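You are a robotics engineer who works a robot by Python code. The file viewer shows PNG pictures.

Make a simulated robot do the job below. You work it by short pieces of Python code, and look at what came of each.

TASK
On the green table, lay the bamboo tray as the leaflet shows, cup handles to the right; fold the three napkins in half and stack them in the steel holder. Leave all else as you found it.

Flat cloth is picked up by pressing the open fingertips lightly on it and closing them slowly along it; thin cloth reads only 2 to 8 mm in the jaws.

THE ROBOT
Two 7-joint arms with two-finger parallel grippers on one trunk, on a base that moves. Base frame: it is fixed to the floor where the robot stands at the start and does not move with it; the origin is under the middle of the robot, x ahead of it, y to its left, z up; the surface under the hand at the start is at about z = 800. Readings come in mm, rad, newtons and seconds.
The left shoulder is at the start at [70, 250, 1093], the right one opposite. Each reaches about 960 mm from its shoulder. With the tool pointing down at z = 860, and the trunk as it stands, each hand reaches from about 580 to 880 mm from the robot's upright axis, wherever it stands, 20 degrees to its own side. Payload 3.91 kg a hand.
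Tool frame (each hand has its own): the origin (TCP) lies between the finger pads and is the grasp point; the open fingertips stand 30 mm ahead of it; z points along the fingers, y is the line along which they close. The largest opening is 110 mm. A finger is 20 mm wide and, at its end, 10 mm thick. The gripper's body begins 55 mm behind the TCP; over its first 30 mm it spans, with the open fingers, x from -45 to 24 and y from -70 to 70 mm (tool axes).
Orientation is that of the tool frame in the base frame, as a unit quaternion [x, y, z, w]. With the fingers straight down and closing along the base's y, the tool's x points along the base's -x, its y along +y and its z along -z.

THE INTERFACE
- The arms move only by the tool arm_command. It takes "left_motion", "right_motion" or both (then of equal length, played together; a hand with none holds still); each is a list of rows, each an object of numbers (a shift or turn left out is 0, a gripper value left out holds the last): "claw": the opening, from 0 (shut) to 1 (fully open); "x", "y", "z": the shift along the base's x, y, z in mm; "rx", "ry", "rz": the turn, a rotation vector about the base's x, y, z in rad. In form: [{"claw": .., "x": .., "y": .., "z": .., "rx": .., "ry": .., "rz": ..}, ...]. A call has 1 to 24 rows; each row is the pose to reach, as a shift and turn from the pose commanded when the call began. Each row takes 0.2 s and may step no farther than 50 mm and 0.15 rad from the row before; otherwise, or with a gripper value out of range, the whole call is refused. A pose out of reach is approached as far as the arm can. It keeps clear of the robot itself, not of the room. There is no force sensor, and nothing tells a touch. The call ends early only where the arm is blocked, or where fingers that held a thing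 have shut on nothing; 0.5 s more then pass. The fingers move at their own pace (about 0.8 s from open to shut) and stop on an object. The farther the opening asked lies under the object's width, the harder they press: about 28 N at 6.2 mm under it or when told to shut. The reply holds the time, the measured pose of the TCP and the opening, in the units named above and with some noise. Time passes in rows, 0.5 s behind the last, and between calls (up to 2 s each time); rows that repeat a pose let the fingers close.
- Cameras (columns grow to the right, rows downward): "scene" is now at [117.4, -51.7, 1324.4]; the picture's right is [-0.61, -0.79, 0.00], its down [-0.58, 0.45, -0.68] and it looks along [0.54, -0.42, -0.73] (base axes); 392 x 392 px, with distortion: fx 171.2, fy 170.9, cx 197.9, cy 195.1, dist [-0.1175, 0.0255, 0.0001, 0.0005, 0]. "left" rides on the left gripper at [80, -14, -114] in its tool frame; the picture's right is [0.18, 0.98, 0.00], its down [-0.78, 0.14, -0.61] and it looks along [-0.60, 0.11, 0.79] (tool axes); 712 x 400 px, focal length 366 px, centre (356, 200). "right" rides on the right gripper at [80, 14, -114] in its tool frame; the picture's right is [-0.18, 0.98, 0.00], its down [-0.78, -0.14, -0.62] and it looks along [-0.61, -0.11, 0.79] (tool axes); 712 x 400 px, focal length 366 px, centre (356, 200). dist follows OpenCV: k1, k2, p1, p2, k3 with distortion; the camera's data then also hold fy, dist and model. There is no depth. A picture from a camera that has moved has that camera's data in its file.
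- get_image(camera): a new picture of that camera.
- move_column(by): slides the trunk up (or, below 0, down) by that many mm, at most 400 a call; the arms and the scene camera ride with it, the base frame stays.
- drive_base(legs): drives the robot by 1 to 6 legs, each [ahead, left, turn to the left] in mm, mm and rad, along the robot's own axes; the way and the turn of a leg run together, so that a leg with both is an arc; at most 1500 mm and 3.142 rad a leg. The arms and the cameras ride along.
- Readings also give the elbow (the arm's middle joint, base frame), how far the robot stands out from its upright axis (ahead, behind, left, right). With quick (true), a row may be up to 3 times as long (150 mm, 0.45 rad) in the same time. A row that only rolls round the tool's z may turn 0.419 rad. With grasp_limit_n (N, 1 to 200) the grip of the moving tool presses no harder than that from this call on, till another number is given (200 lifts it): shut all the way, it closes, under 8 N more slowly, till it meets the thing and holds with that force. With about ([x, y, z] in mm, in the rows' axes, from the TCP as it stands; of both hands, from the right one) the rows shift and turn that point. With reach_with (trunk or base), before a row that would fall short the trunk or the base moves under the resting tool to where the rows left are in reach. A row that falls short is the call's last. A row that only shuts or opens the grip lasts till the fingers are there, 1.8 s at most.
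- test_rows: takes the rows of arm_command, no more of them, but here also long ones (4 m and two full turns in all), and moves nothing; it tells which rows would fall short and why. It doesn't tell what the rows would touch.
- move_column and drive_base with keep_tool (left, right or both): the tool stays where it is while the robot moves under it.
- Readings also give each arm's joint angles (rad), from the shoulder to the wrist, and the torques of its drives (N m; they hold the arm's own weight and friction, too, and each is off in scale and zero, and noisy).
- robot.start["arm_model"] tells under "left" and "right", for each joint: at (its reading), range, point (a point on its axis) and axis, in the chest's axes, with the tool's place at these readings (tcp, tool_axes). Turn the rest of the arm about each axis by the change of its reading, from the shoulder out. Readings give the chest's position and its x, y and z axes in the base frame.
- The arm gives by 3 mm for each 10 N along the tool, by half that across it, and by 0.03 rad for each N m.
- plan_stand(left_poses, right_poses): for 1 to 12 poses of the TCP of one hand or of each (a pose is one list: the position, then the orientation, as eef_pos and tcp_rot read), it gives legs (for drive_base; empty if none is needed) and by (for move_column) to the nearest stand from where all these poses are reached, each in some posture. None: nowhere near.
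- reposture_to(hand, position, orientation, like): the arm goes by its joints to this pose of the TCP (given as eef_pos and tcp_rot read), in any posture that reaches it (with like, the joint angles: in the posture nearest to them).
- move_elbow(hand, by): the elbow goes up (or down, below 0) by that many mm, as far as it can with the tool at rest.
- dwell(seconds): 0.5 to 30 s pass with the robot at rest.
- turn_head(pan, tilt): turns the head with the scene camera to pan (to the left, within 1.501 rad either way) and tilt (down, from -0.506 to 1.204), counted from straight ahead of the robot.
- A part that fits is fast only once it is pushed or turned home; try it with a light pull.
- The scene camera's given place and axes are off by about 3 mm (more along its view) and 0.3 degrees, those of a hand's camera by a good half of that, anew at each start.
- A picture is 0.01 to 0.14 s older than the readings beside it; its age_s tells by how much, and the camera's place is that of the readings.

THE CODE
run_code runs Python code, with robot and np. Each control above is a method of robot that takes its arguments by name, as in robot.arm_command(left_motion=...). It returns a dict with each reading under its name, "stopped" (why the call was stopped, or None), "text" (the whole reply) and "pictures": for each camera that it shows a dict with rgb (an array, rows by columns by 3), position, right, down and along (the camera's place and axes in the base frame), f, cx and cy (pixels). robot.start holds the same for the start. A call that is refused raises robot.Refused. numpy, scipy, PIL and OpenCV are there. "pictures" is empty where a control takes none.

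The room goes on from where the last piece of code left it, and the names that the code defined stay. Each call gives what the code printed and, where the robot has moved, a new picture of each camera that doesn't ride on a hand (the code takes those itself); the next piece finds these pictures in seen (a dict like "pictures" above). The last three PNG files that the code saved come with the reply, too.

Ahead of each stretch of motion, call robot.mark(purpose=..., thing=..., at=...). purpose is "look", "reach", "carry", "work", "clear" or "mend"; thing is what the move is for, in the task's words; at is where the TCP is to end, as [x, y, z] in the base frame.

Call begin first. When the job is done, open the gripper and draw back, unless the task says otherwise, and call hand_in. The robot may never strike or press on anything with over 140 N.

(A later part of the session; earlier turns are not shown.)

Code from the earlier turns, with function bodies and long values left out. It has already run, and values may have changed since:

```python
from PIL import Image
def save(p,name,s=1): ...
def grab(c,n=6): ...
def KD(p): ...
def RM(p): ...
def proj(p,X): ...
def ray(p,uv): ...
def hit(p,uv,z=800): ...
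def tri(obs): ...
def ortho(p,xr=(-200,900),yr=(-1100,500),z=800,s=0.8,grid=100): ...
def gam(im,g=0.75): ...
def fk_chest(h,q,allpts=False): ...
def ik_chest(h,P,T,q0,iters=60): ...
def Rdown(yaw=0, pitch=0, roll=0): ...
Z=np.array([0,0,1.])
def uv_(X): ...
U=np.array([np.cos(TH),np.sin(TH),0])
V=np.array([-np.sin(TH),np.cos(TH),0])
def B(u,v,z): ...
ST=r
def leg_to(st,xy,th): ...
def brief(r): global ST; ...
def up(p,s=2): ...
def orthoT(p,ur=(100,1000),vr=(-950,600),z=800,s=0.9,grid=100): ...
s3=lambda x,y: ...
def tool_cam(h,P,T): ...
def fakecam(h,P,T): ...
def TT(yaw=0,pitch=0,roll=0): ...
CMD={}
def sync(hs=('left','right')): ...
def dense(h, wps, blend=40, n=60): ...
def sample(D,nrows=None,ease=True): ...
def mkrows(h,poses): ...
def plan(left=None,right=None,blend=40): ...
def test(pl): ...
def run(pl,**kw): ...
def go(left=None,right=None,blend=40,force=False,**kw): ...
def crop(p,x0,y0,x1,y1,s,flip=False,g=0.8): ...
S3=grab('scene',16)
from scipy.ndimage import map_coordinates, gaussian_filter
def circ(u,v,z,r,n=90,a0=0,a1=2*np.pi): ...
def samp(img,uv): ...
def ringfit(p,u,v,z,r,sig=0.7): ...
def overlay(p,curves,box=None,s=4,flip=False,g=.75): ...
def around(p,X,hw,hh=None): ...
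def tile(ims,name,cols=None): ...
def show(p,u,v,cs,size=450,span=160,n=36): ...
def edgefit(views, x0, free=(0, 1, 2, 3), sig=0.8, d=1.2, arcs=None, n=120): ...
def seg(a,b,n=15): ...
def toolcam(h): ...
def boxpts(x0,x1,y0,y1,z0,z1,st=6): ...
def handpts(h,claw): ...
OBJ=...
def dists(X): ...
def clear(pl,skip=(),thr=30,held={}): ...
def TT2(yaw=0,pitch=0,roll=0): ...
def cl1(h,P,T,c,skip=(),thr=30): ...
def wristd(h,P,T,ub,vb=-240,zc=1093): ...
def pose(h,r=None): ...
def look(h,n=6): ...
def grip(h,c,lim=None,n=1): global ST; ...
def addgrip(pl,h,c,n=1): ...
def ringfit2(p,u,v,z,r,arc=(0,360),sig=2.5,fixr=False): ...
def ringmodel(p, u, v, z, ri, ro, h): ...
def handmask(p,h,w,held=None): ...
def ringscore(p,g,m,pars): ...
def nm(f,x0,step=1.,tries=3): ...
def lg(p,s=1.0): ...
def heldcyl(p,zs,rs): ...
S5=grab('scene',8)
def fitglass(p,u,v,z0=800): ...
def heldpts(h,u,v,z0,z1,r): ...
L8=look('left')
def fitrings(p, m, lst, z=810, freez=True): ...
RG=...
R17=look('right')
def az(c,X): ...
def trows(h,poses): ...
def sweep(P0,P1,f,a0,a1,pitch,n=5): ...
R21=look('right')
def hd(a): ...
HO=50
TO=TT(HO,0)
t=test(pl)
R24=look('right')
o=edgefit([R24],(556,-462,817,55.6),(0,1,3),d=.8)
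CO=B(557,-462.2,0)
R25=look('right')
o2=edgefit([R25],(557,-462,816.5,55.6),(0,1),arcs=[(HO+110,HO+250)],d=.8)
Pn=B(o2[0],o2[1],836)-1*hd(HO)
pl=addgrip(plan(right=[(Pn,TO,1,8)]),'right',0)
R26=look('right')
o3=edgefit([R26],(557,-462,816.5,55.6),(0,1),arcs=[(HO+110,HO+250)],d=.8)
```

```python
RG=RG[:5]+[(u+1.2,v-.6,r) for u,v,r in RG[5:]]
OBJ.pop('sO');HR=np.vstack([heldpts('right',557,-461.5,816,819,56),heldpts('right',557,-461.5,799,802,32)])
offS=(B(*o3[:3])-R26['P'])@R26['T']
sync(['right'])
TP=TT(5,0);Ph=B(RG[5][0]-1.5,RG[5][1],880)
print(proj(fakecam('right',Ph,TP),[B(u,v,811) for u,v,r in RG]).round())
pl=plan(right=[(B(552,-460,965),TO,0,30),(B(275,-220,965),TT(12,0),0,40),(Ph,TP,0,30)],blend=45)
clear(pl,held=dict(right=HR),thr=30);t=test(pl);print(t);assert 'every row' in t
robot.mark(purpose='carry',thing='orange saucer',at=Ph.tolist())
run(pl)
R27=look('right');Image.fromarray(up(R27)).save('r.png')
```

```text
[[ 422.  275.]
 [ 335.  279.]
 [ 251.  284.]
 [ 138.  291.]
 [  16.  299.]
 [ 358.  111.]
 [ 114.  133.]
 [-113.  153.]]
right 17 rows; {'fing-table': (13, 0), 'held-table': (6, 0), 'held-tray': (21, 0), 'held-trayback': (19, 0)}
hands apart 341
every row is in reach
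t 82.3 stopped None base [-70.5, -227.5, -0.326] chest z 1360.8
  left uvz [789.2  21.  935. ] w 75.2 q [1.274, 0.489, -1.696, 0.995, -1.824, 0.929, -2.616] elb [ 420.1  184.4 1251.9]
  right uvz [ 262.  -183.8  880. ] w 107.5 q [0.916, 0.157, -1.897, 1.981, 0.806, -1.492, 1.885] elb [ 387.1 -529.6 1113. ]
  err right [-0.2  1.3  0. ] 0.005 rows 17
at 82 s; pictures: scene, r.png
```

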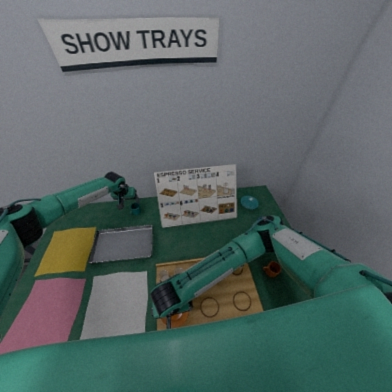

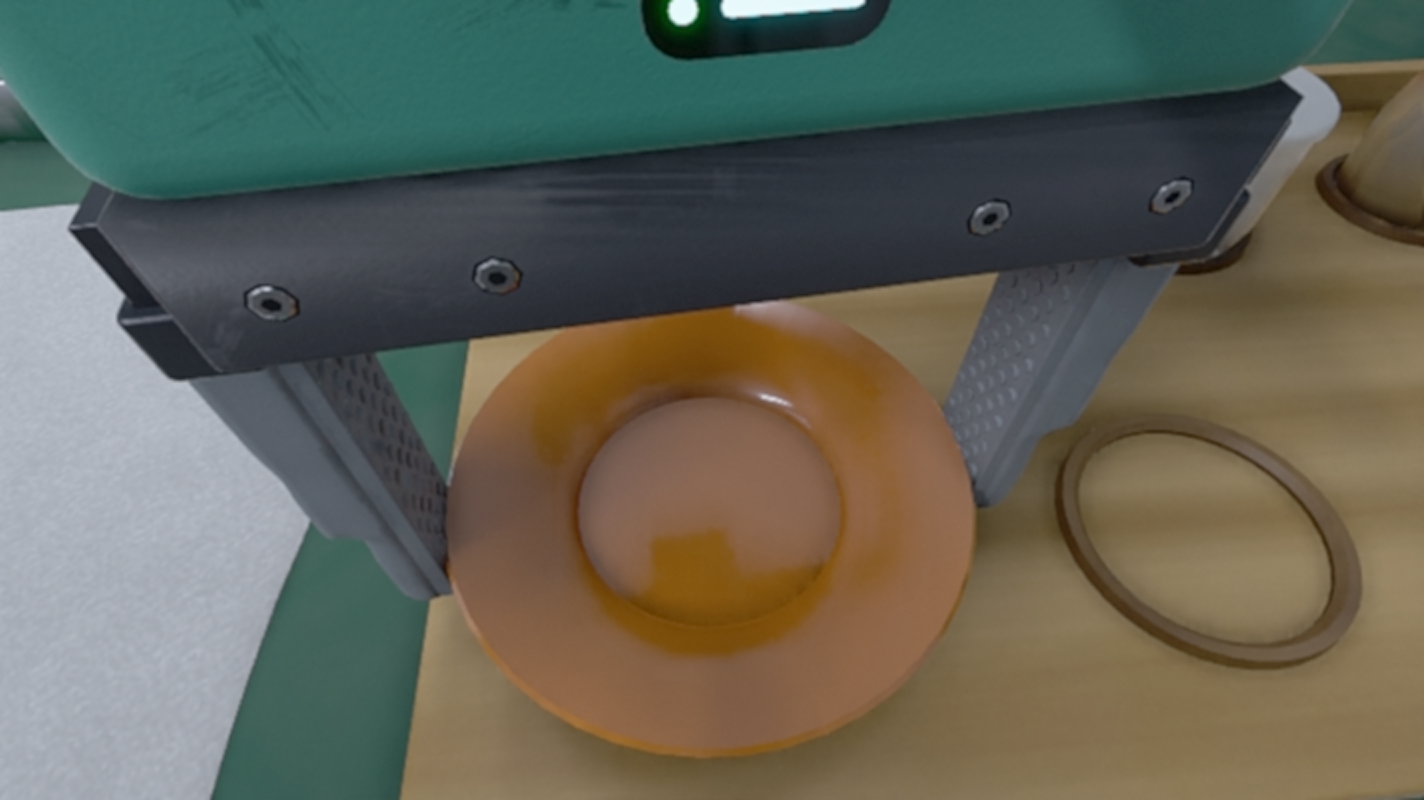

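```python
c=uv_(R27['P'])[0]
m=handmask(R27,'right',107,[circ(c[0]+1.5,c[1],c[2]-19.3,57)])
def fitring_multi(p,m,lst,z=810,freez=True,span=4):
    best=None
    for du in (-span,0,span):
        for dv in (-span,0,span):
            x,s=fitrings(p,m,[(u+du,v+dv,r) for u,v,r in lst],z,freez)
            if best is None or s>best[1]+.01:best=(x+[du,dv,0],s)
    return best
print(fitring_multi(R27,m,[RG[6]],810,False),fitring_multi(R27,m,[RG[6]]),fitring_multi(R27,m,[RG[6],RG[4]]))
def edgept(p,a,b,ch=0):
    q=np.linspace(a,b,200);g=samp(gaussian_filter(p['rgb'][...,ch].astype(float),.8),q);i=np.argmax(np.abs(np.gradient(g))[3:-3])+3;return q[i]
e=[edgept(R27,(711-x/2-8,399-y/2),(711-x/2+8,399-y/2)) for x,y in((468,360),(460,410),(422,650),(405,780))];print(uv_(hit(R27,e,810)))
e=[edgept(L8,(x/2-4,y/2+7),(x/2+4,y/2-7)) for x,y in((545,225),(980,465),(1150,550))];print('L8 edge',uv_(hit(L8,e,810)),'ring5 L8',np.array([262.5+3.45,-184.5+2.06]))
print('scene',[ringfit(S5,u,v+6,812,35.7) for u,v,r in RG[5:]],[ringfit(S3,u,v+6,812,35.7) for u,v,r in RG[5:]])
s_=edgefit([R27],(c[0]+1.5,c[1],c[2]-19.3,55.6),(0,1),arcs=[(115,255)],d=.8);print(c,s_)
```

```text
(array([  0.23,   0.84, 800.28]), np.float64(52.15518829786146)) (array([  0.47,   0.32, 809.3 ]), np.float64(52.67911880110299)) (array([  0.47,   0.32, 809.3 ]), np.float64(52.67911880110299))
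[[ 346.8 -110.5  810. ]
 [ 326.  -111.   810. ]
 [ 250.6 -110.1  810. ]
 [ 221.1 -109.8  810. ]]
L8 edge [[ 455.  -104.9  810. ]
 [ 286.3 -106.3  810. ]
 [ 213.  -106.4  810. ]] ring5 L8 [ 265.95 -182.44]
scene [array([ 263.6, -177.5,   35.4]), array([ 263.9, -313.4,   35.6]), array([ 264.4, -449.4,   35.7])] [array([ 264.8, -177.2,   35.7]), array([ 265.3, -313. ,   35.7]), array([ 265.6, -449.4,   35.9])]
[ 262.  -183.8  880. ] [ 264.5 -183.7  860.7   55.6]
at 82 s; pictures: none, as the robot has not moved
```

```python
sync(['right'])
go(right=[(B(262.4,-185.4,862),TP,0,12),(B(262.4,-185.4,845),TP,0,7)],blend=4)
print(ST['right_joint torques'])
R28=look('right');c=uv_(R28['P'])[0]
s_=edgefit([R28],(c[0]+2,c[1],c[2]-19.3,55.6),(0,1),arcs=[(115,255)],d=.8);print(c,s_)
m=handmask(R28,'right',107,[circ(c[0]+1.5,c[1],c[2]-19.3,57)]);print(fitring_multi(R28,m,[RG[6]]))
Image.fromarray(up(R28)).save('r.png')
```

```text
t 83.5 stopped None base [-70.5, -227.5, -0.326] chest z 1360.5
  left uvz [789.2  20.9 935.2] w 75.2 q [1.274, 0.489, -1.696, 0.997, -1.824, 0.93, -2.616] elb [ 420.1  184.4 1251.9]
  right uvz [ 262.6 -186.4  846.8] w 107.5 q [0.887, 0.161, -1.936, 1.915, 0.766, -1.431, 1.862] elb [ 379.4 -531.3 1103.9]
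  err right [ 0.2 -1.   1.8] 0.005 rows 5
[11.83, -4.81, 7.71, 7.35, -0.22, 0.2, -0.05]
[ 262.6 -186.4  846.8] [ 264.9 -186.   827.5   55.6]
(array([  0.58,   0.45, 809.08]), np.float64(43.83257950958091))
at 84 s; pictures: scene, r.png
```

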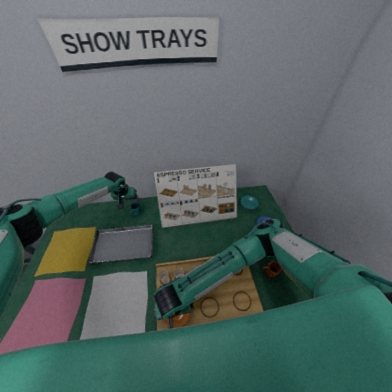

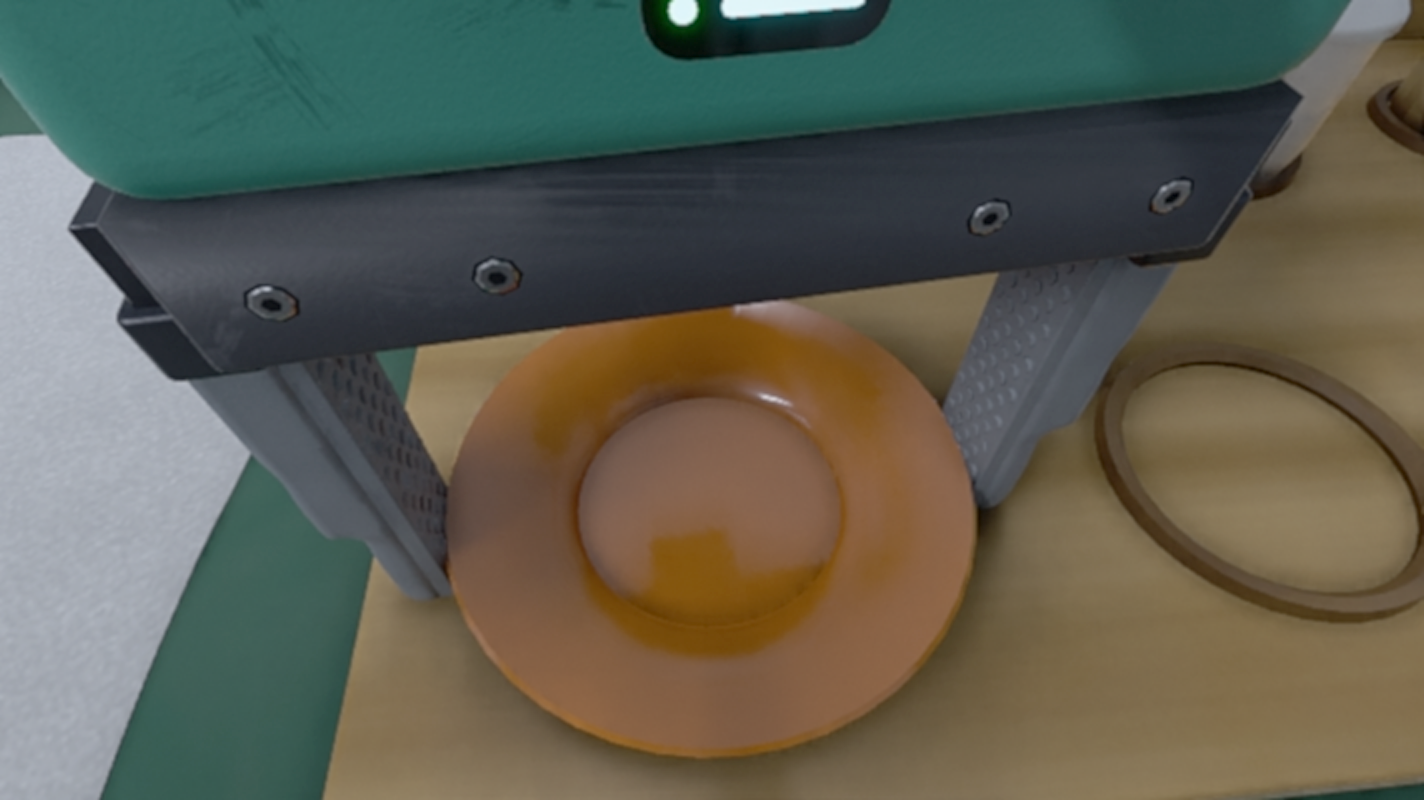

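```python
robot.mark(purpose='clear',thing='orange saucer',at=B(238,-188,900).tolist())
run({'right':[(CMD['right'][0]+B(0,-.7,1.5),TP,1.)]})
sync(['right']);P0=CMD['right'][0]
OBJ['sO']=[264.5,-185.5,810,829,55.5]
HT=-8;TS=TT(HT,20);CT=B(777,-668,817)
Ph=CT-19.5*TS[:,2]-20*hd(HT)+55*Z
pl=plan(right=[(P0-22*hd(5),TP,1,14),(P0-26*hd(5)+70*Z,TP,1,35),(B(290,-330,965),TT(3,4),1),(B(560,-660,965),TT(-5,15),1),(Ph,TS,1)],blend=30)
clear(pl,thr=25);t=test(pl);print(t,trows('right',[(B(290,-330,965),TT(3,4)),(B(560,-660,965),TT(-5,15)),(Ph,TS),(CT-19.5*TS[:,2],TS),(B(560,-660,965),TS),(B(264,-330,965),TT(5,20)),(B(257,-321,846),TT(5,20)),(B(232,-323,846),TT(5,20))]))
```

```text
t 84.2 stopped None base [-70.5, -227.5, -0.326] chest z 1360.5
  left uvz [789.2  20.8 935. ] w 75.2 q [1.274, 0.489, -1.696, 0.995, -1.824, 0.93, -2.616] elb [ 420.1  184.4 1251.9]
  right uvz [ 262.3 -186.6  847. ] w 110.0 q [0.885, 0.159, -1.936, 1.915, 0.766, -1.435, 1.864] elb [ 379.2 -531.4 1103.1]
  err right [-0.1 -0.5  0.5] 0.004 rows 1
right 22 rows; {'fing-sO': (-1, 0), 'fing-table': (17, 0), 'fing-tray': (4, 0)}
hands apart 372
every row is in reach every row is in reach
at 84 s; pictures: scene
```

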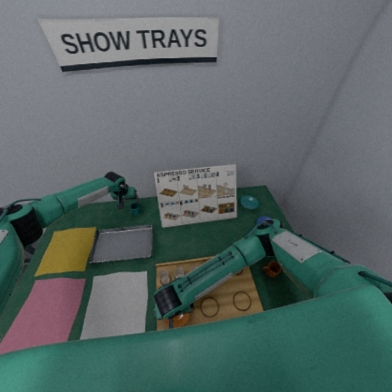

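```python
def part(pl,a,b=None): return {h:p[a:b] for h,p in pl.items()}
print([uv_(p[0])[0].round().tolist() for p in pl['right'][:8]])
run(part(pl,0,5))
R29=look('right')
robot.mark(purpose='reach',thing='teal saucer',at=Ph.tolist())
run(part(pl,5))
R30=look('right')
so=edgefit([R29],(264.5,-185.5,827,55.6),(0,1,2),d=.8);print('orange',so)
st=edgefit([R30],(777,-668,817,55.6),(0,1,2),d=.8);st2=edgefit([R30],(777,-668,816.5,55.6),(0,1),d=.8);print('teal',st,st2)
tile([overlay(R29,[circ(*so,60)],None,2,True),overlay(R30,[circ(*st,60)],None,2,True)],'a.png',1)
```

```text
[[255.0, -187.0, 847.0], [242.0, -188.0, 850.0], [238.0, -189.0, 884.0], [241.0, -200.0, 917.0], [255.0, -238.0, 934.0], [270.0, -277.0, 947.0], [286.0, -316.0, 960.0], [309.0, -353.0, 965.0]]
t 85.7 stopped None base [-70.5, -227.5, -0.326] chest z 1361.3
  left uvz [789.2  19.7 935.4] w 75.2 q [1.272, 0.487, -1.696, 0.993, -1.824, 0.929, -2.616] elb [ 420.1  184.4 1252.9]
  right uvz [ 255.2 -239.6  934.1] w 110.0 q [0.984, 0.278, -1.888, 2.213, 0.808, -1.576, 1.953] elb [ 397.4 -578.3 1140.7]
  err right [ 0.3 -2.   0.5] 0.006 rows 5
t 90.3 stopped None base [-70.5, -227.5, -0.326] chest z 1360.7
  left uvz [789.3  19.6 935.4] w 75.2 q [1.274, 0.49, -1.696, 1.0, -1.826, 0.929, -2.613] elb [ 419.7  185.1 1253. ]
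  right uvz [ 751.1 -665.1  890.2] w 110.0 q [1.229, 0.73, -1.785, 1.021, 1.347, -0.752, 0.6] elb [ 368.  -738.1 1252.9]
  err right [ 0.5 -0.8 -0.1] 0.005 rows 17
orange [ 264.8 -184.7  825.6   55.6]
teal [ 776.6 -668.7  817.1   55.6] [ 777.2 -669.   816.5   55.6]
at 90 s; pictures: scene, a.png
```

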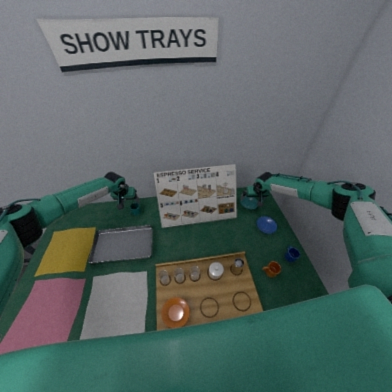

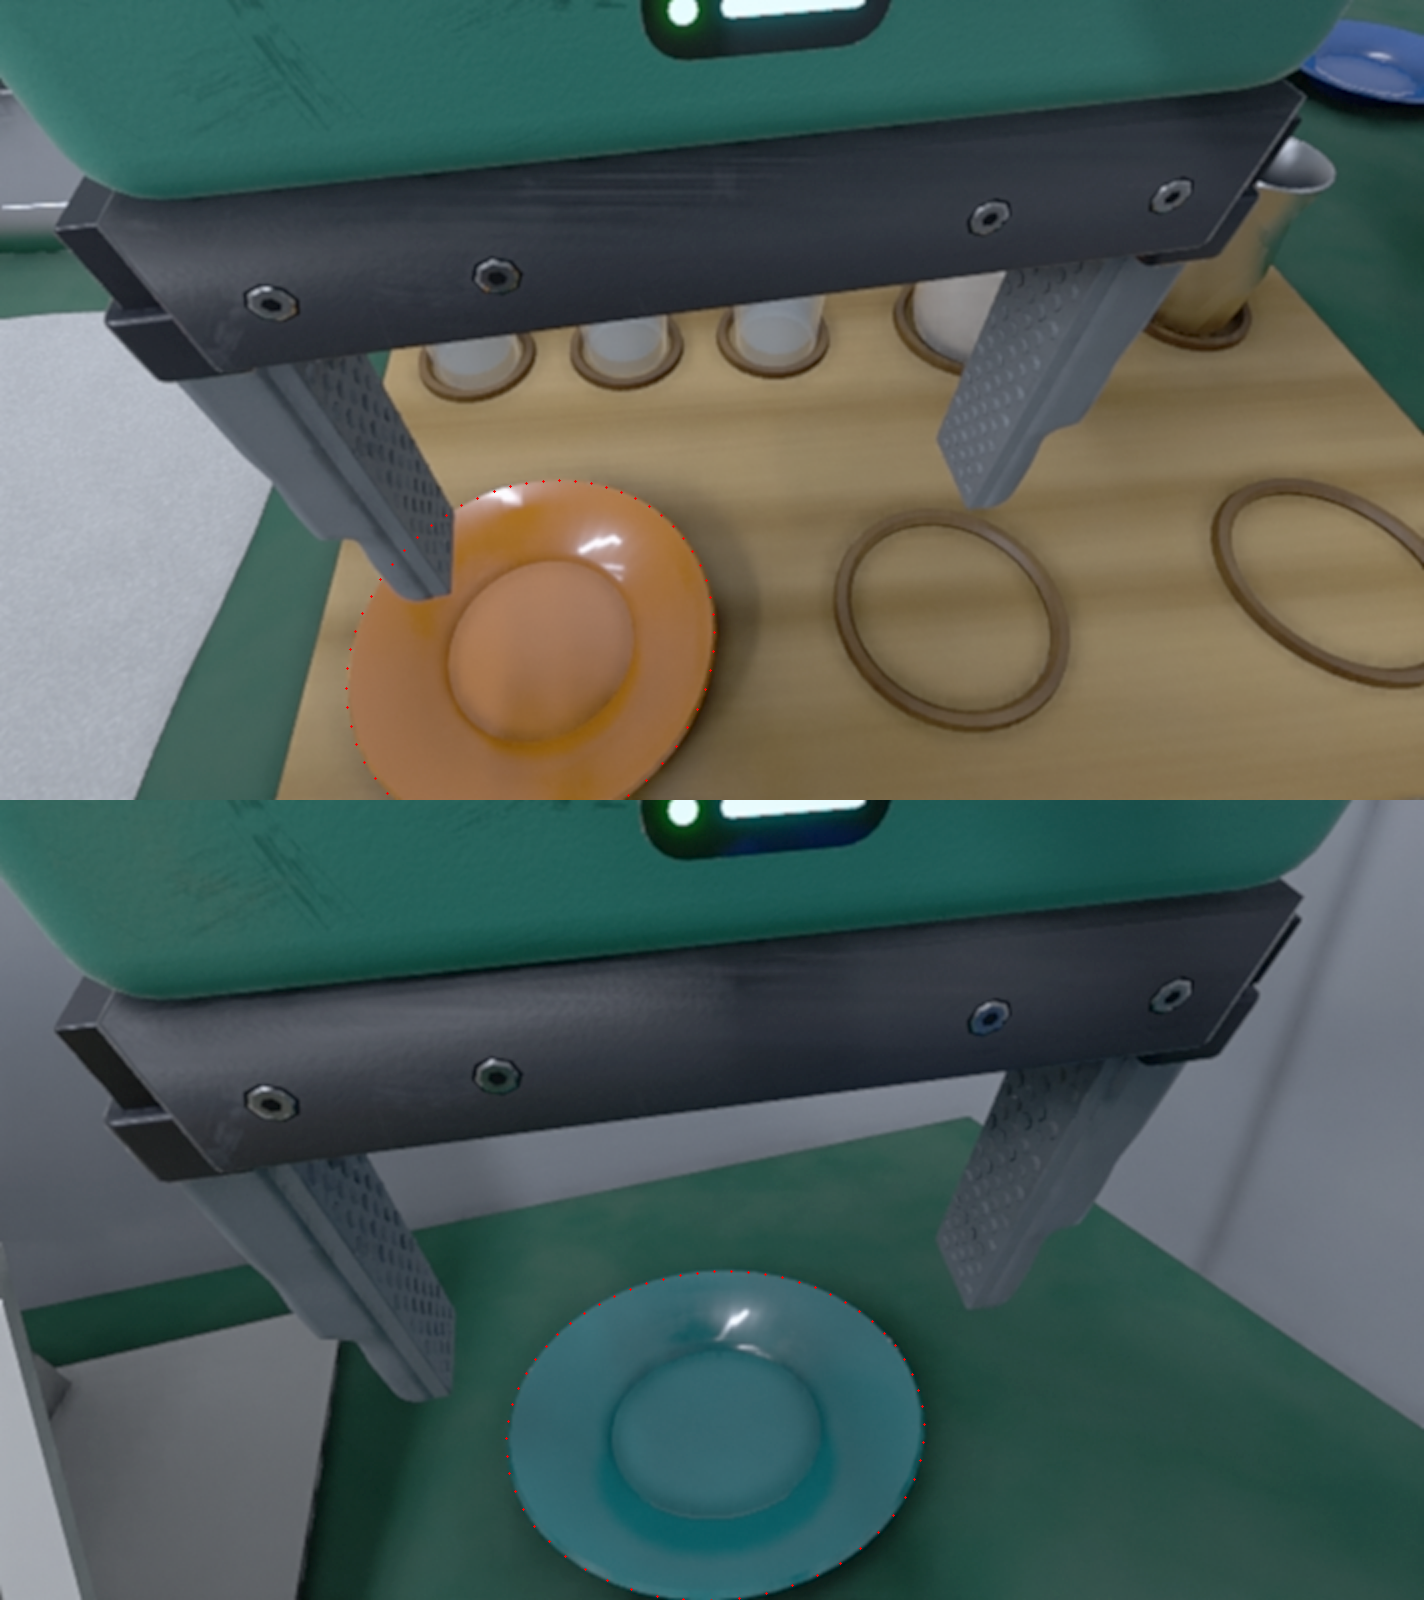

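```python
sync(['right']);CT=B(777,-668.9,816.8);Pn=CT-19.5*TS[:,2]
robot.mark(purpose='reach',thing='teal saucer',at=Pn.tolist())
pl=plan(right=[(Pn-32*hd(HT)+18*Z,TS,1,25),(Pn-27*hd(HT),TS,1,15),(Pn-.5*hd(HT),TS,1,9)],blend=6)
clear(pl,thr=12)
run(pl)
R31=look('right');s_=edgefit([R31],(777,-669,816.8,55.6),(0,1),arcs=[(HT+110,HT+250)],d=.8);print(s_,(B(*s_[:3])-R31['P'])@R31['T'])
Image.fromarray(overlay(R31,[circ(*s_,60)],(150,0,570,260),3,True)).save('a.png')
off=(B(*s_[:3])-R31['P'])@R31['T']
if abs(off[0])<5 and abs(off[1])<2:
    grip('right',0,24);R32=look('right')
```

```text
right 7 rows; {'fing-sT': (-2, 4), 'fing-table': (4, 4)}
hands apart 540
t 92.1 stopped None base [-70.5, -227.5, -0.326] chest z 1360.7
  left uvz [789.4  19.7 935.2] w 75.2 q [1.274, 0.49, -1.696, 1.0, -1.826, 0.929, -2.613] elb [ 419.7  185.1 1253. ]
  right uvz [ 769.4 -667.4  834.5] w 110.0 q [1.115, 0.588, -1.709, 0.735, 1.44, -0.695, 0.41] elb [ 384.  -691.6 1206.9]
  err right [-0.5  0.5 -0.6] 0.003 rows 7
[ 776.7 -669.1  816.8   55.6] [-0.99 -0.72 19.19]
grip [('right', 107.5)] None t 93.0
at 93 s; pictures: scene, a.png
```

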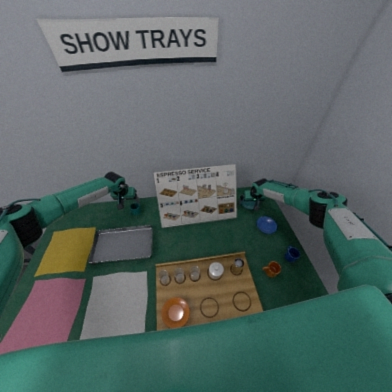

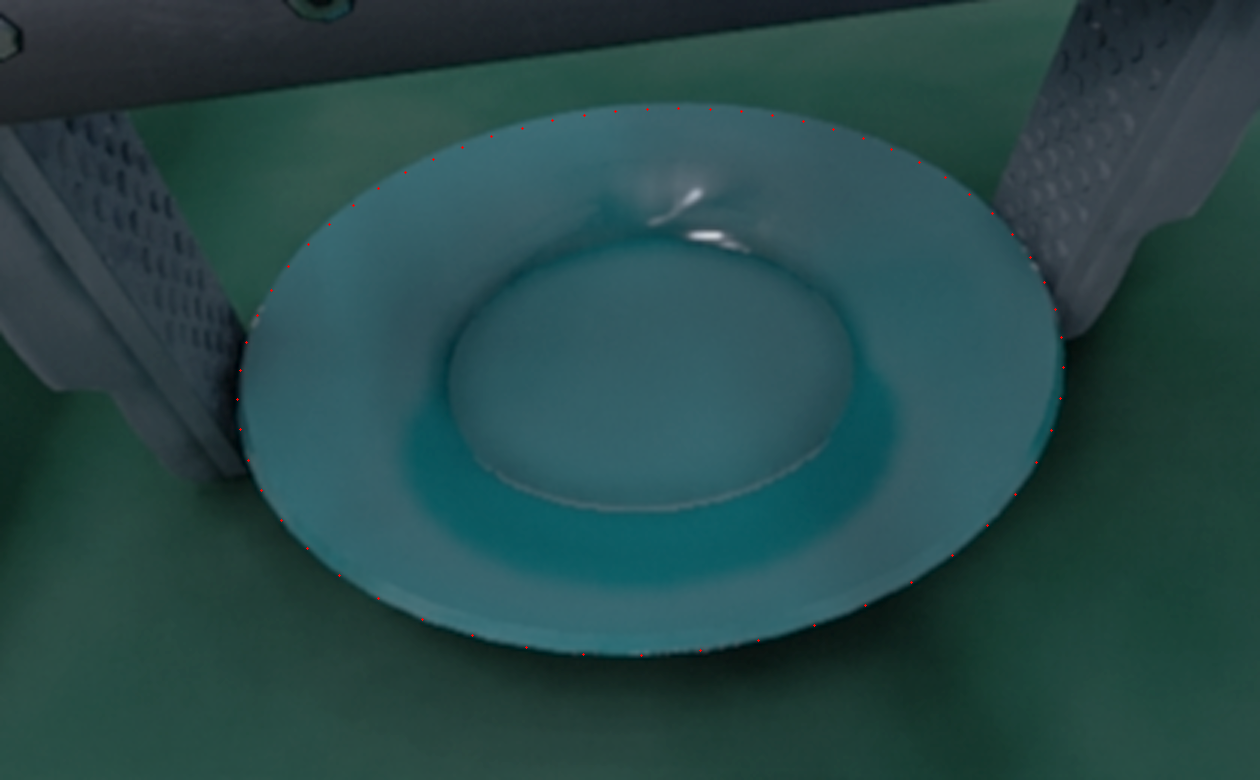

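```python
m=handmask(R29,'right',110);print('R29 rings',fitring_multi(R29,m,[RG[6]],span=2),fitring_multi(R29,m,[RG[7]],span=2))
s_=edgefit([R32],(777,-669,816.8,55.6),(0,1),d=.8);offS=(B(*s_[:3])-R32['P'])@R32['T'];print(s_,offS)
OBJ.pop('sT');HR=np.vstack([heldpts('right',777,-669,816,819,56),heldpts('right',777,-669,799,802,32)])
sync(['right'])
TP=TT(3,20);Ph=B(264.7,-320.4,857)-TP@offS
pl=plan(right=[(B(750,-668,930),TS,0,30),(B(520,-610,960),TT(-3,20),0),(B(275,-370,960),TP,0,42),(Ph,TP,0,30)],blend=45)
clear(pl,held=dict(right=HR),thr=30);t=test(pl);print(t);assert 'every row' in t
robot.mark(purpose='carry',thing='teal saucer',at=Ph.tolist())
run(pl)
R33=look('right');Image.fromarray(up(R33)).save('r.png')
```

```text
R29 rings (array([  1.15,   0.91, 807.12]), np.float64(50.19398390396705)) (array([ -0.4 ,   2.08, 808.73]), np.float64(45.0573908046971))
[ 777.1 -668.7  816.8   55.6] [-0.73  0.   19.3 ]
right 21 rows; {'fing-table': (10, 0), 'held-table': (6, 0), 'held-tray': (26, 20)}
hands apart 455
every row is in reach
t 98.1 stopped None base [-70.5, -227.5, -0.326] chest z 1360.1
  left uvz [789.3  20.5 935.3] w 75.2 q [1.274, 0.489, -1.696, 0.995, -1.822, 0.93, -2.616] elb [ 420.   184.4 1252. ]
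  right uvz [ 257.4 -320.5  875.2] w 107.5 q [0.796, 0.51, -2.028, 2.265, 0.182, -1.609, 1.939] elb [ 326.5 -665.1 1104. ]
  err right [0.  0.3 0.3] 0.005 rows 21
at 98 s; pictures: scene, r.png
```

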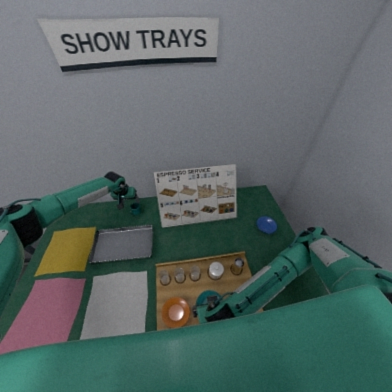

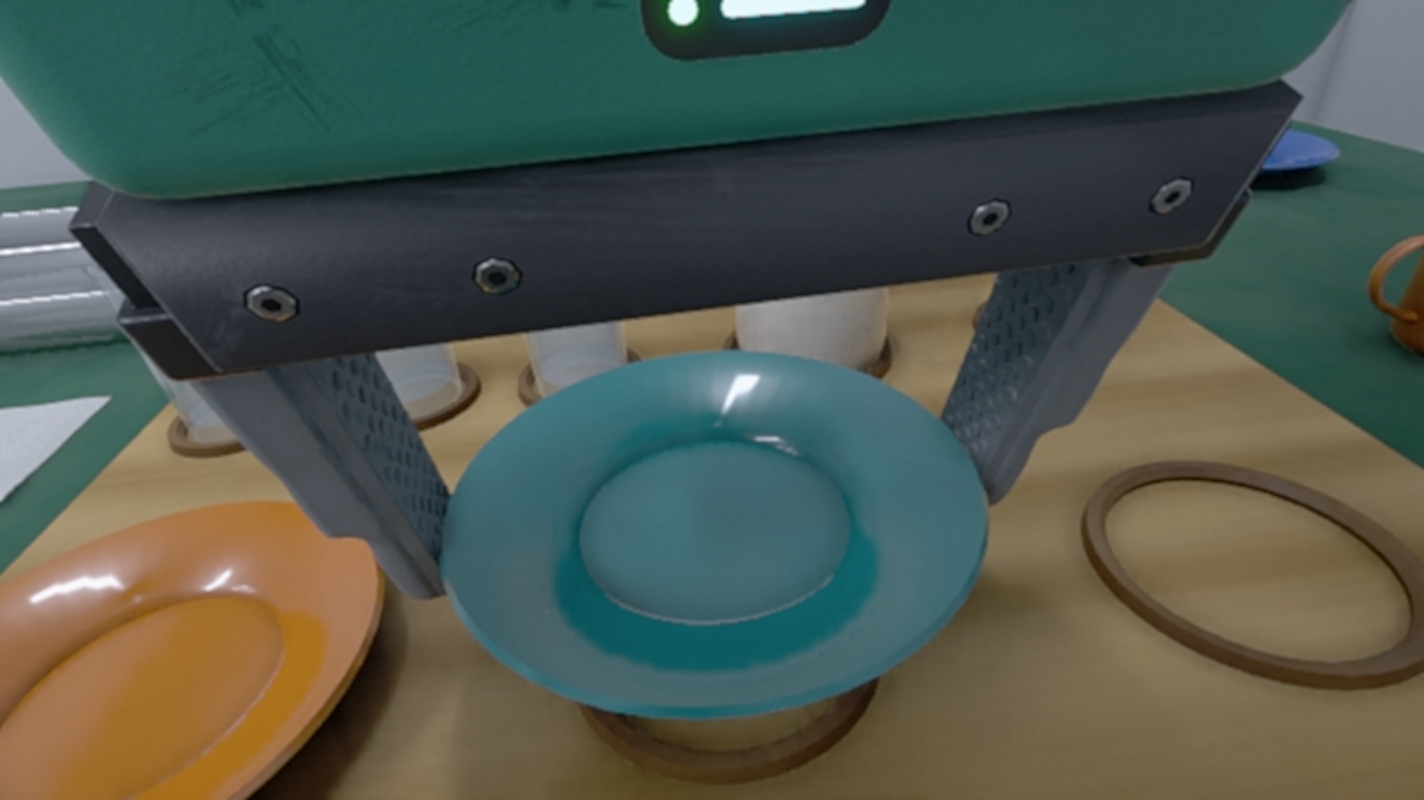

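```python
cs=uv_(R33['P']+R33['T']@offS)[0]
m=handmask(R33,'right',107,[circ(cs[0],cs[1],cs[2],57)])
x67,s=fitring_multi(R33,m,[RG[6],RG[7]],span=2);print(x67,s)
x6,s=fitring_multi(R33,m,[RG[6]],x67[2],False,span=2);print(x6,s,fitring_multi(R33,m,[RG[7]],x67[2],False,span=2))
s_=edgefit([R33],(*cs,55.6),(0,1),d=.8);print(cs,s_)
d=np.array(RG[6][:2])+x6[:2]-s_[:2];print('shift',d)
assert np.abs(d).max()<4
sync(['right']);P0=CMD['right'][0]+B(d[0],d[1],0);zc=x67[2]+(834.5-799)
go(right=[(P0*[1,1,0]+860*Z,TP,0,12),(P0*[1,1,0]+(zc-1.2)*Z,TP,0,7)],blend=4)
print('expected touch',zc,ST['right_joint torques'])
R34=look('right');Image.fromarray(up(R34)).save('r.png')
```

```text
[  1.2    0.9  808.07] 63.8294742321106
[  1.44   0.86 806.07] 11.60208774339757 (array([  0.91,   1.01, 804.8 ]), np.float64(54.14546896923167))
[ 264.8 -320.   857.3] [ 264.5 -319.9  857.3   55.6]
shift [ 1.14 -0.34]
t 99.4 stopped None base [-70.5, -227.5, -0.326] chest z 1361.5
  left uvz [789.2  20.4 935.4] w 75.2 q [1.272, 0.487, -1.696, 0.991, -1.822, 0.929, -2.618] elb [ 420.5  183.5 1253.2]
  right uvz [ 258.6 -320.3  844.4] w 107.5 q [0.77, 0.501, -2.046, 2.182, 0.154, -1.546, 1.941] elb [ 320.2 -662.4 1096.9]
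  err right [0.1 0.5 2. ] 0.003 rows 5
expected touch 843.5707387765649 [7.83, 2.03, 4.47, 7.32, -0.02, -0.17, 0.05]
at 99 s; pictures: scene, r.png
```

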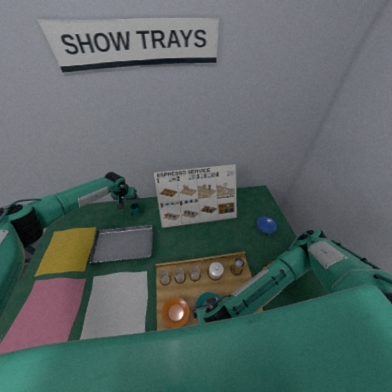

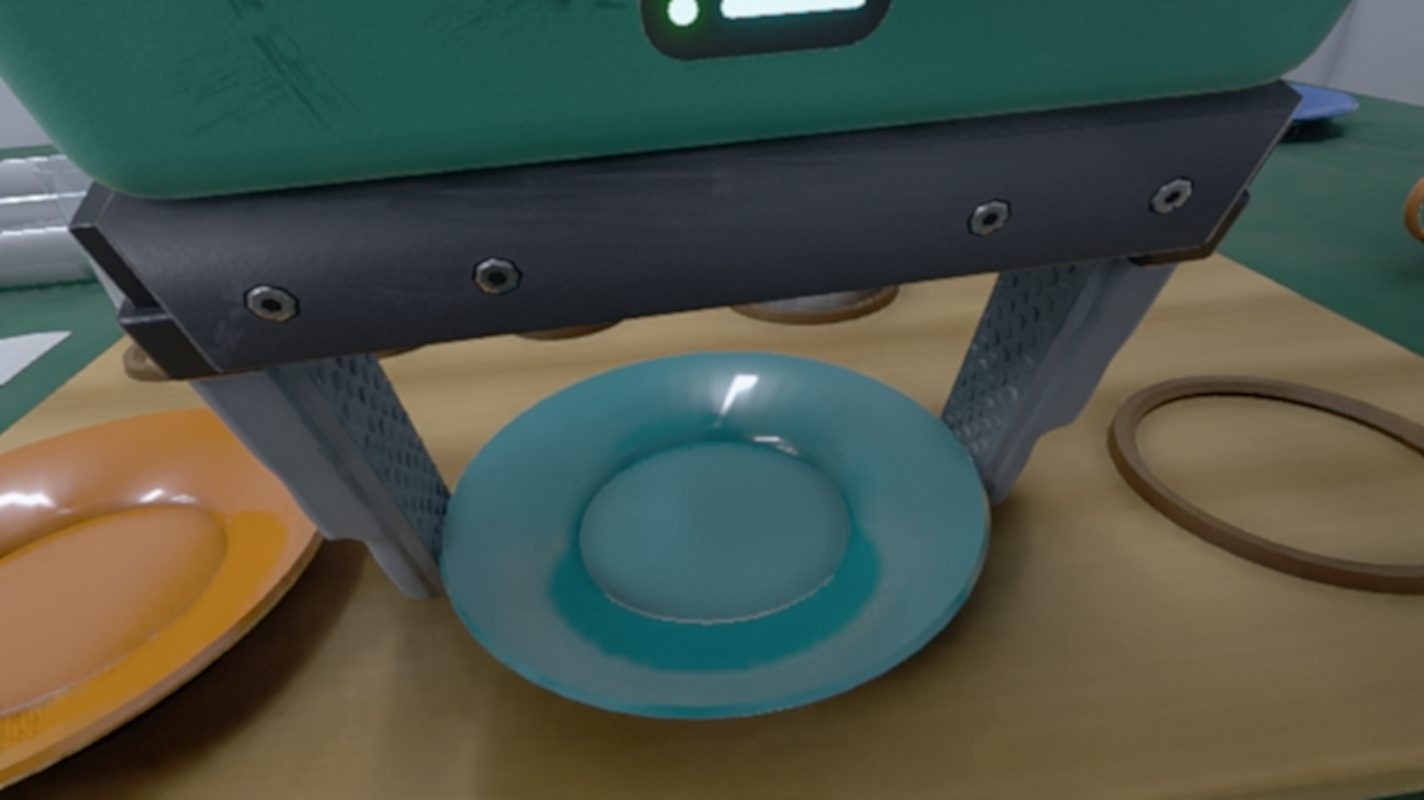

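```python
robot.mark(purpose='clear',thing='teal saucer',at=B(236,-325,900).tolist())
run({'right':[(CMD['right'][0]+B(0,.3,1.7),TP,1.)]})
sync(['right']);P0=CMD['right'][0]
OBJ['sT']=[265.5,-320,810,829,55.5]
HB=0;TS=TT(HB,12);CB=B(604,-709,817)
Ph=CB-19.5*TS[:,2]-22*hd(HB)+55*Z
pl=plan(right=[(P0-20*hd(3)+3*Z,TP,1,14),(P0-25*hd(3)+55*Z,TT(3,17),1,35),(B(300,-520,935),TT(2,10),1),(B(470,-680,935),TS,1),(Ph,TS,1)],blend=30)
clear(pl,thr=25);t=test(pl);print(t,trows('right',[(B(300,-520,935),TT(2,10)),(Ph,TS),(CB-19.5*TS[:,2],TS),(B(580,-700,930),TS),(B(300,-570,930),TS),(B(260,-460,880),TS),(B(260,-457,846),TS),(B(238,-457,846),TS),(B(238,-457,890),TS)]))
assert 'every row' in t
robot.mark(purpose='reach',thing='blue saucer',at=Ph.tolist())
run(pl)
R35=look('right')
sb=edgefit([R35],(604,-709,817,55.6),(0,1,2),d=.8);sb2=edgefit([R35],(604,-709,816.5,55.6),(0,1),d=.8);print('blue',sb,sb2)
Image.fromarray(overlay(R35,[circ(*sb,60)],None,2,True)).save('a.png')
```

```text
t 100.2 stopped None base [-70.5, -227.5, -0.326] chest z 1361.3
  left uvz [789.2  20.4 935.3] w 75.2 q [1.272, 0.487, -1.696, 0.993, -1.822, 0.929, -2.618] elb [ 420.3  183.7 1252. ]
  right uvz [ 258.5 -320.7  844.1] w 110.0 q [0.77, 0.501, -2.046, 2.182, 0.154, -1.545, 1.939] elb [ 320.2 -662.4 1096.9]
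  err right [-0.1 -0.1  0. ] 0.003 rows 1
right 17 rows; {'fing-sO': (12, 0), 'fing-sT': (-1, 0), 'fing-table': (13, 0), 'fing-tray': (0, 0)}
hands apart 465
every row is in reach every row is in reach
t 104.4 stopped None base [-70.5, -227.5, -0.326] chest z 1360.9
  left uvz [789.4  19.5 935.3] w 75.2 q [1.274, 0.489, -1.696, 0.995, -1.824, 0.929, -2.616] elb [ 419.9  184.5 1252.9]
  right uvz [ 578.1 -709.4  890.7] w 110.0 q [1.307, 1.1, -1.974, 1.536, 1.302, -0.75, 0.609] elb [ 265.6 -834.9 1301.9]
  err right [ 0.1 -0.4 -0.4] 0.008 rows 17
blue [ 604.7 -707.5  816.7   55.6] [ 604.8 -707.6  816.5   55.6]
at 104 s; pictures: scene, a.png
```

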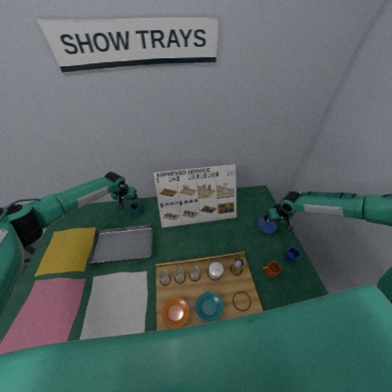

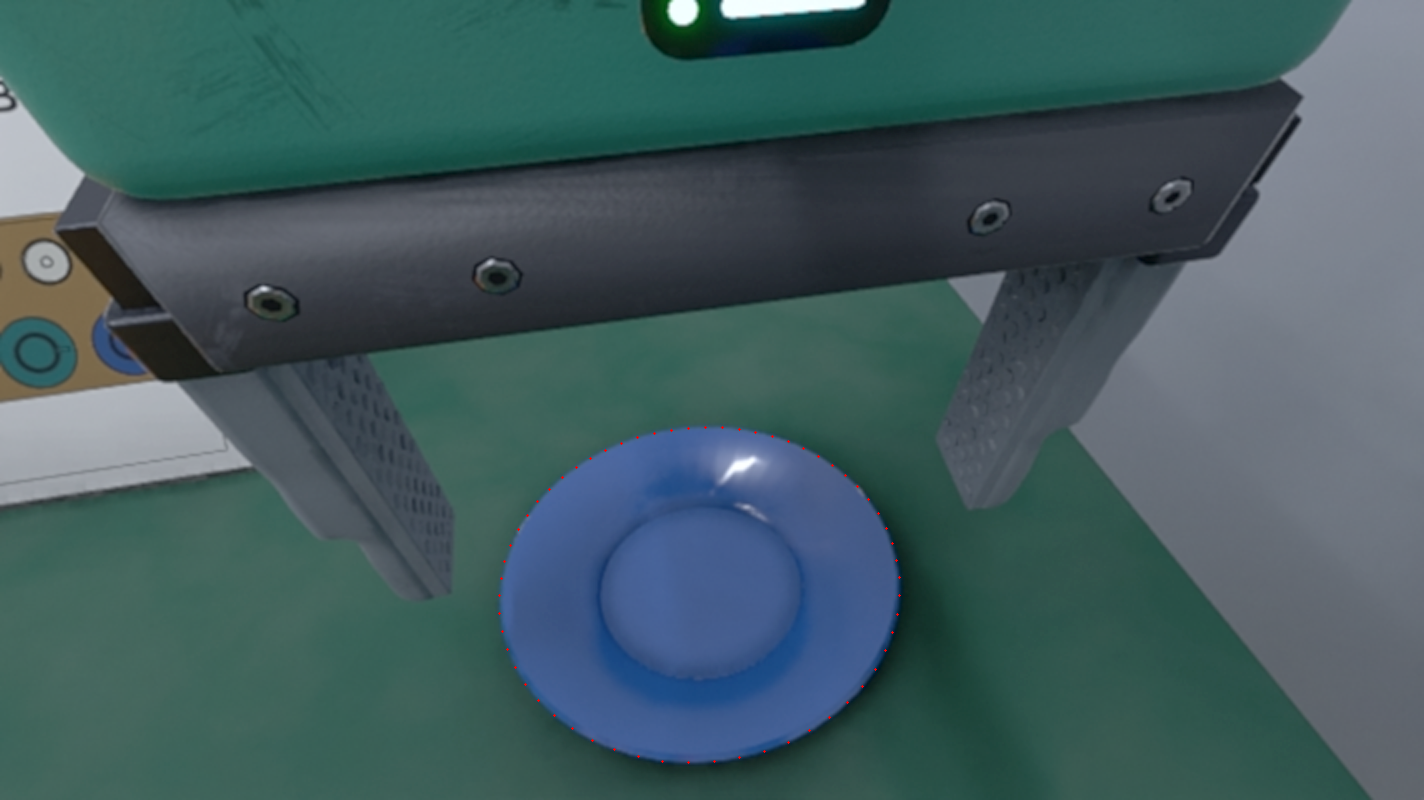

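```python
sync(['right']);CB=B(604.7,-707.5,816.7);Pn=CB-19.8*TS[:,2]
robot.mark(purpose='reach',thing='blue saucer',at=Pn.tolist())
pl=plan(right=[(Pn-32*hd(HB)+18*Z,TS,1,25),(Pn-27*hd(HB),TS,1,15),(Pn-.3*hd(HB),TS,1,9)],blend=6)
run(pl)
R36=look('right');s_=edgefit([R36],(604.7,-707.5,816.7,55.6),(0,1),arcs=[(HB+90,HB+270)],d=.8);off=(B(*s_[:3])-R36['P'])@R36['T'];print(s_,off)
assert abs(off[0])<5 and abs(off[1])<2
r=grip('right',0,24);R37=look('right');assert r['right_gripper_width']>105
s_=edgefit([R37],(604.7,-707.5,816.7,55.6),(0,1),d=.8);offS=(B(*s_[:3])-R37['P'])@R37['T'];print(s_,offS);zpick=R37['P'][2]
OBJ.pop('sB');HR=np.vstack([heldpts('right',604.7,-707.5,816,819,56),heldpts('right',604.7,-707.5,799,802,32)])
sync(['right'])
TP=TT(0,12);Ph=B(265.5,-456.5,868)-TP@offS
pl=plan(right=[(B(585,-705,932),TS,0,30),(B(290,-600,932),TP,0,42),(Ph,TP,0,30)],blend=45)
clear(pl,held=dict(right=HR),thr=30);t=test(pl);print(t);assert 'every row' in t
robot.mark(purpose='carry',thing='blue saucer',at=Ph.tolist())
run(pl)
R38=look('right');Image.fromarray(up(R38)).save('r.png')
```

```text
t 106.2 stopped None base [-70.5, -227.5, -0.326] chest z 1360.9
  left uvz [789.3  19.5 935.3] w 75.2 q [1.274, 0.489, -1.696, 0.997, -1.824, 0.929, -2.615] elb [ 419.9  184.5 1252.9]
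  right uvz [ 601.  -707.3  836.3] w 110.0 q [1.201, 0.979, -1.95, 1.349, 1.342, -0.677, 0.548] elb [ 296.7 -807.6 1268. ]
  err right [0.7 0.2 0.2] 0.006 rows 7
[ 605.7 -706.8  816.7   55.6] [-0.59  0.59 20.14]
grip [('right', 108.5)] None t 106.9
[ 605.  -706.7  816.7   55.6] [-0.88  0.06 20.44]
right 17 rows; {'fing-table': (12, 0), 'held-table': (6, 0)}
hands apart 526
every row is in reach
t 110.9 stopped None base [-70.5, -227.5, -0.326] chest z 1360.9
  left uvz [789.1  19.8 935.4] w 75.2 q [1.272, 0.487, -1.696, 0.991, -1.822, 0.929, -2.618] elb [ 420.5  183.5 1252.1]
  right uvz [ 260.3 -456.4  888.5] w 108.5 q [0.911, 0.949, -2.077, 2.393, 0.271, -1.309, 1.798] elb [ 265.7 -800.9 1201.9]
  err right [-0.1  0.1  0.7] 0.004 rows 17
at 111 s; pictures: scene, r.png
```

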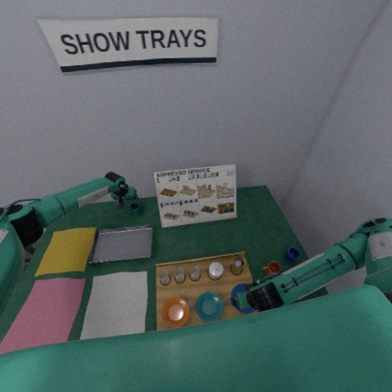

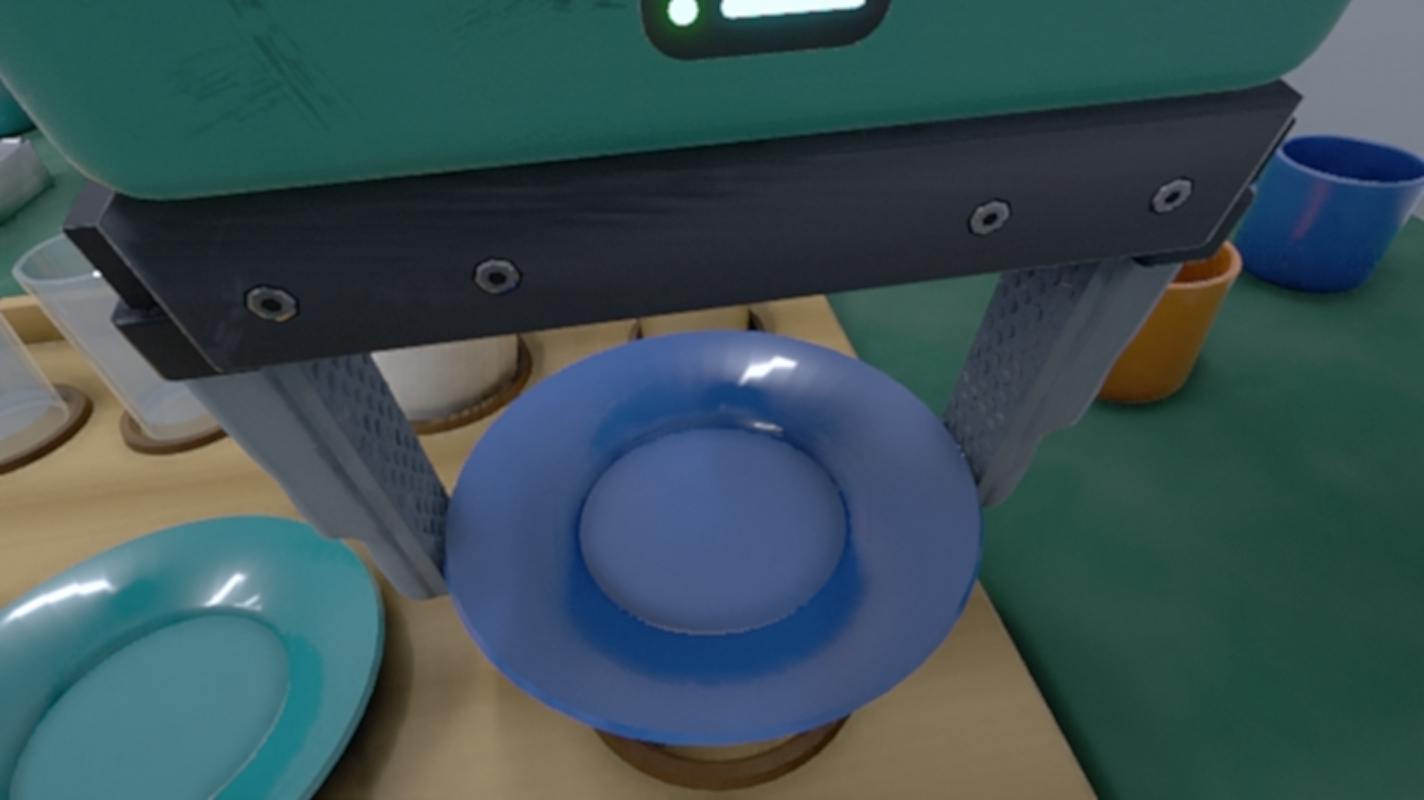

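```python
cs=uv_(R38['P']+R38['T']@offS)[0]
m=handmask(R38,'right',108,[circ(cs[0],cs[1],cs[2],57)])
x7,s=fitring_multi(R38,m,[RG[7]],808.7,False,span=2);print(x7,s,fitring_multi(R38,m,[RG[7],RG[2]],span=2))
ts=edgefit([R38],(265.5,-320,826,55.6),(0,1,2),arcs=[(200,360)],d=.8);print('teal',ts)
s_=edgefit([R38],(*cs,55.6),(0,1),d=.8);print(cs,s_)
d=np.array(RG[7][:2])+x7[:2]-s_[:2];print('shift',d)
assert np.abs(d).max()<4
sync(['right']);P0=CMD['right'][0]+B(d[0],d[1],0);zc=809+(zpick-799)
go(right=[(P0*[1,1,0]+862*Z,TP,0,14),(P0*[1,1,0]+(zc-1.2)*Z,TP,0,7)],blend=4)
print('expected touch',zc,ST['right_joint torques'])
R39=look('right');Image.fromarray(up(R39)).save('r.png')
```

```text
[  1.     1.77 812.38] 9.056422683060259 (array([  1.46,   0.08, 807.78]), np.float64(19.60354488837931))
teal [ 266.8 -318.2  823.9   55.6]
[ 265.4 -456.3  868.7] [ 265.5 -456.4  868.7   55.6]
shift [-0.    0.57]
t 112.4 stopped None base [-70.5, -227.5, -0.326] chest z 1360.0
  left uvz [789.2  19.9 935.4] w 75.2 q [1.274, 0.489, -1.696, 0.993, -1.822, 0.93, -2.618] elb [ 420.1  184.4 1251.9]
  right uvz [ 260.4 -455.   846.8] w 108.5 q [0.864, 0.902, -2.093, 2.283, 0.23, -1.255, 1.815] elb [ 269.2 -789.4 1183. ]
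  err right [0.2 0.9 1.5] 0.007 rows 6
expected touch 846.5 [6.66, 5.62, 4.22, 7.74, -0.32, 0.48, -0.03]
at 112 s; pictures: scene, r.png
```

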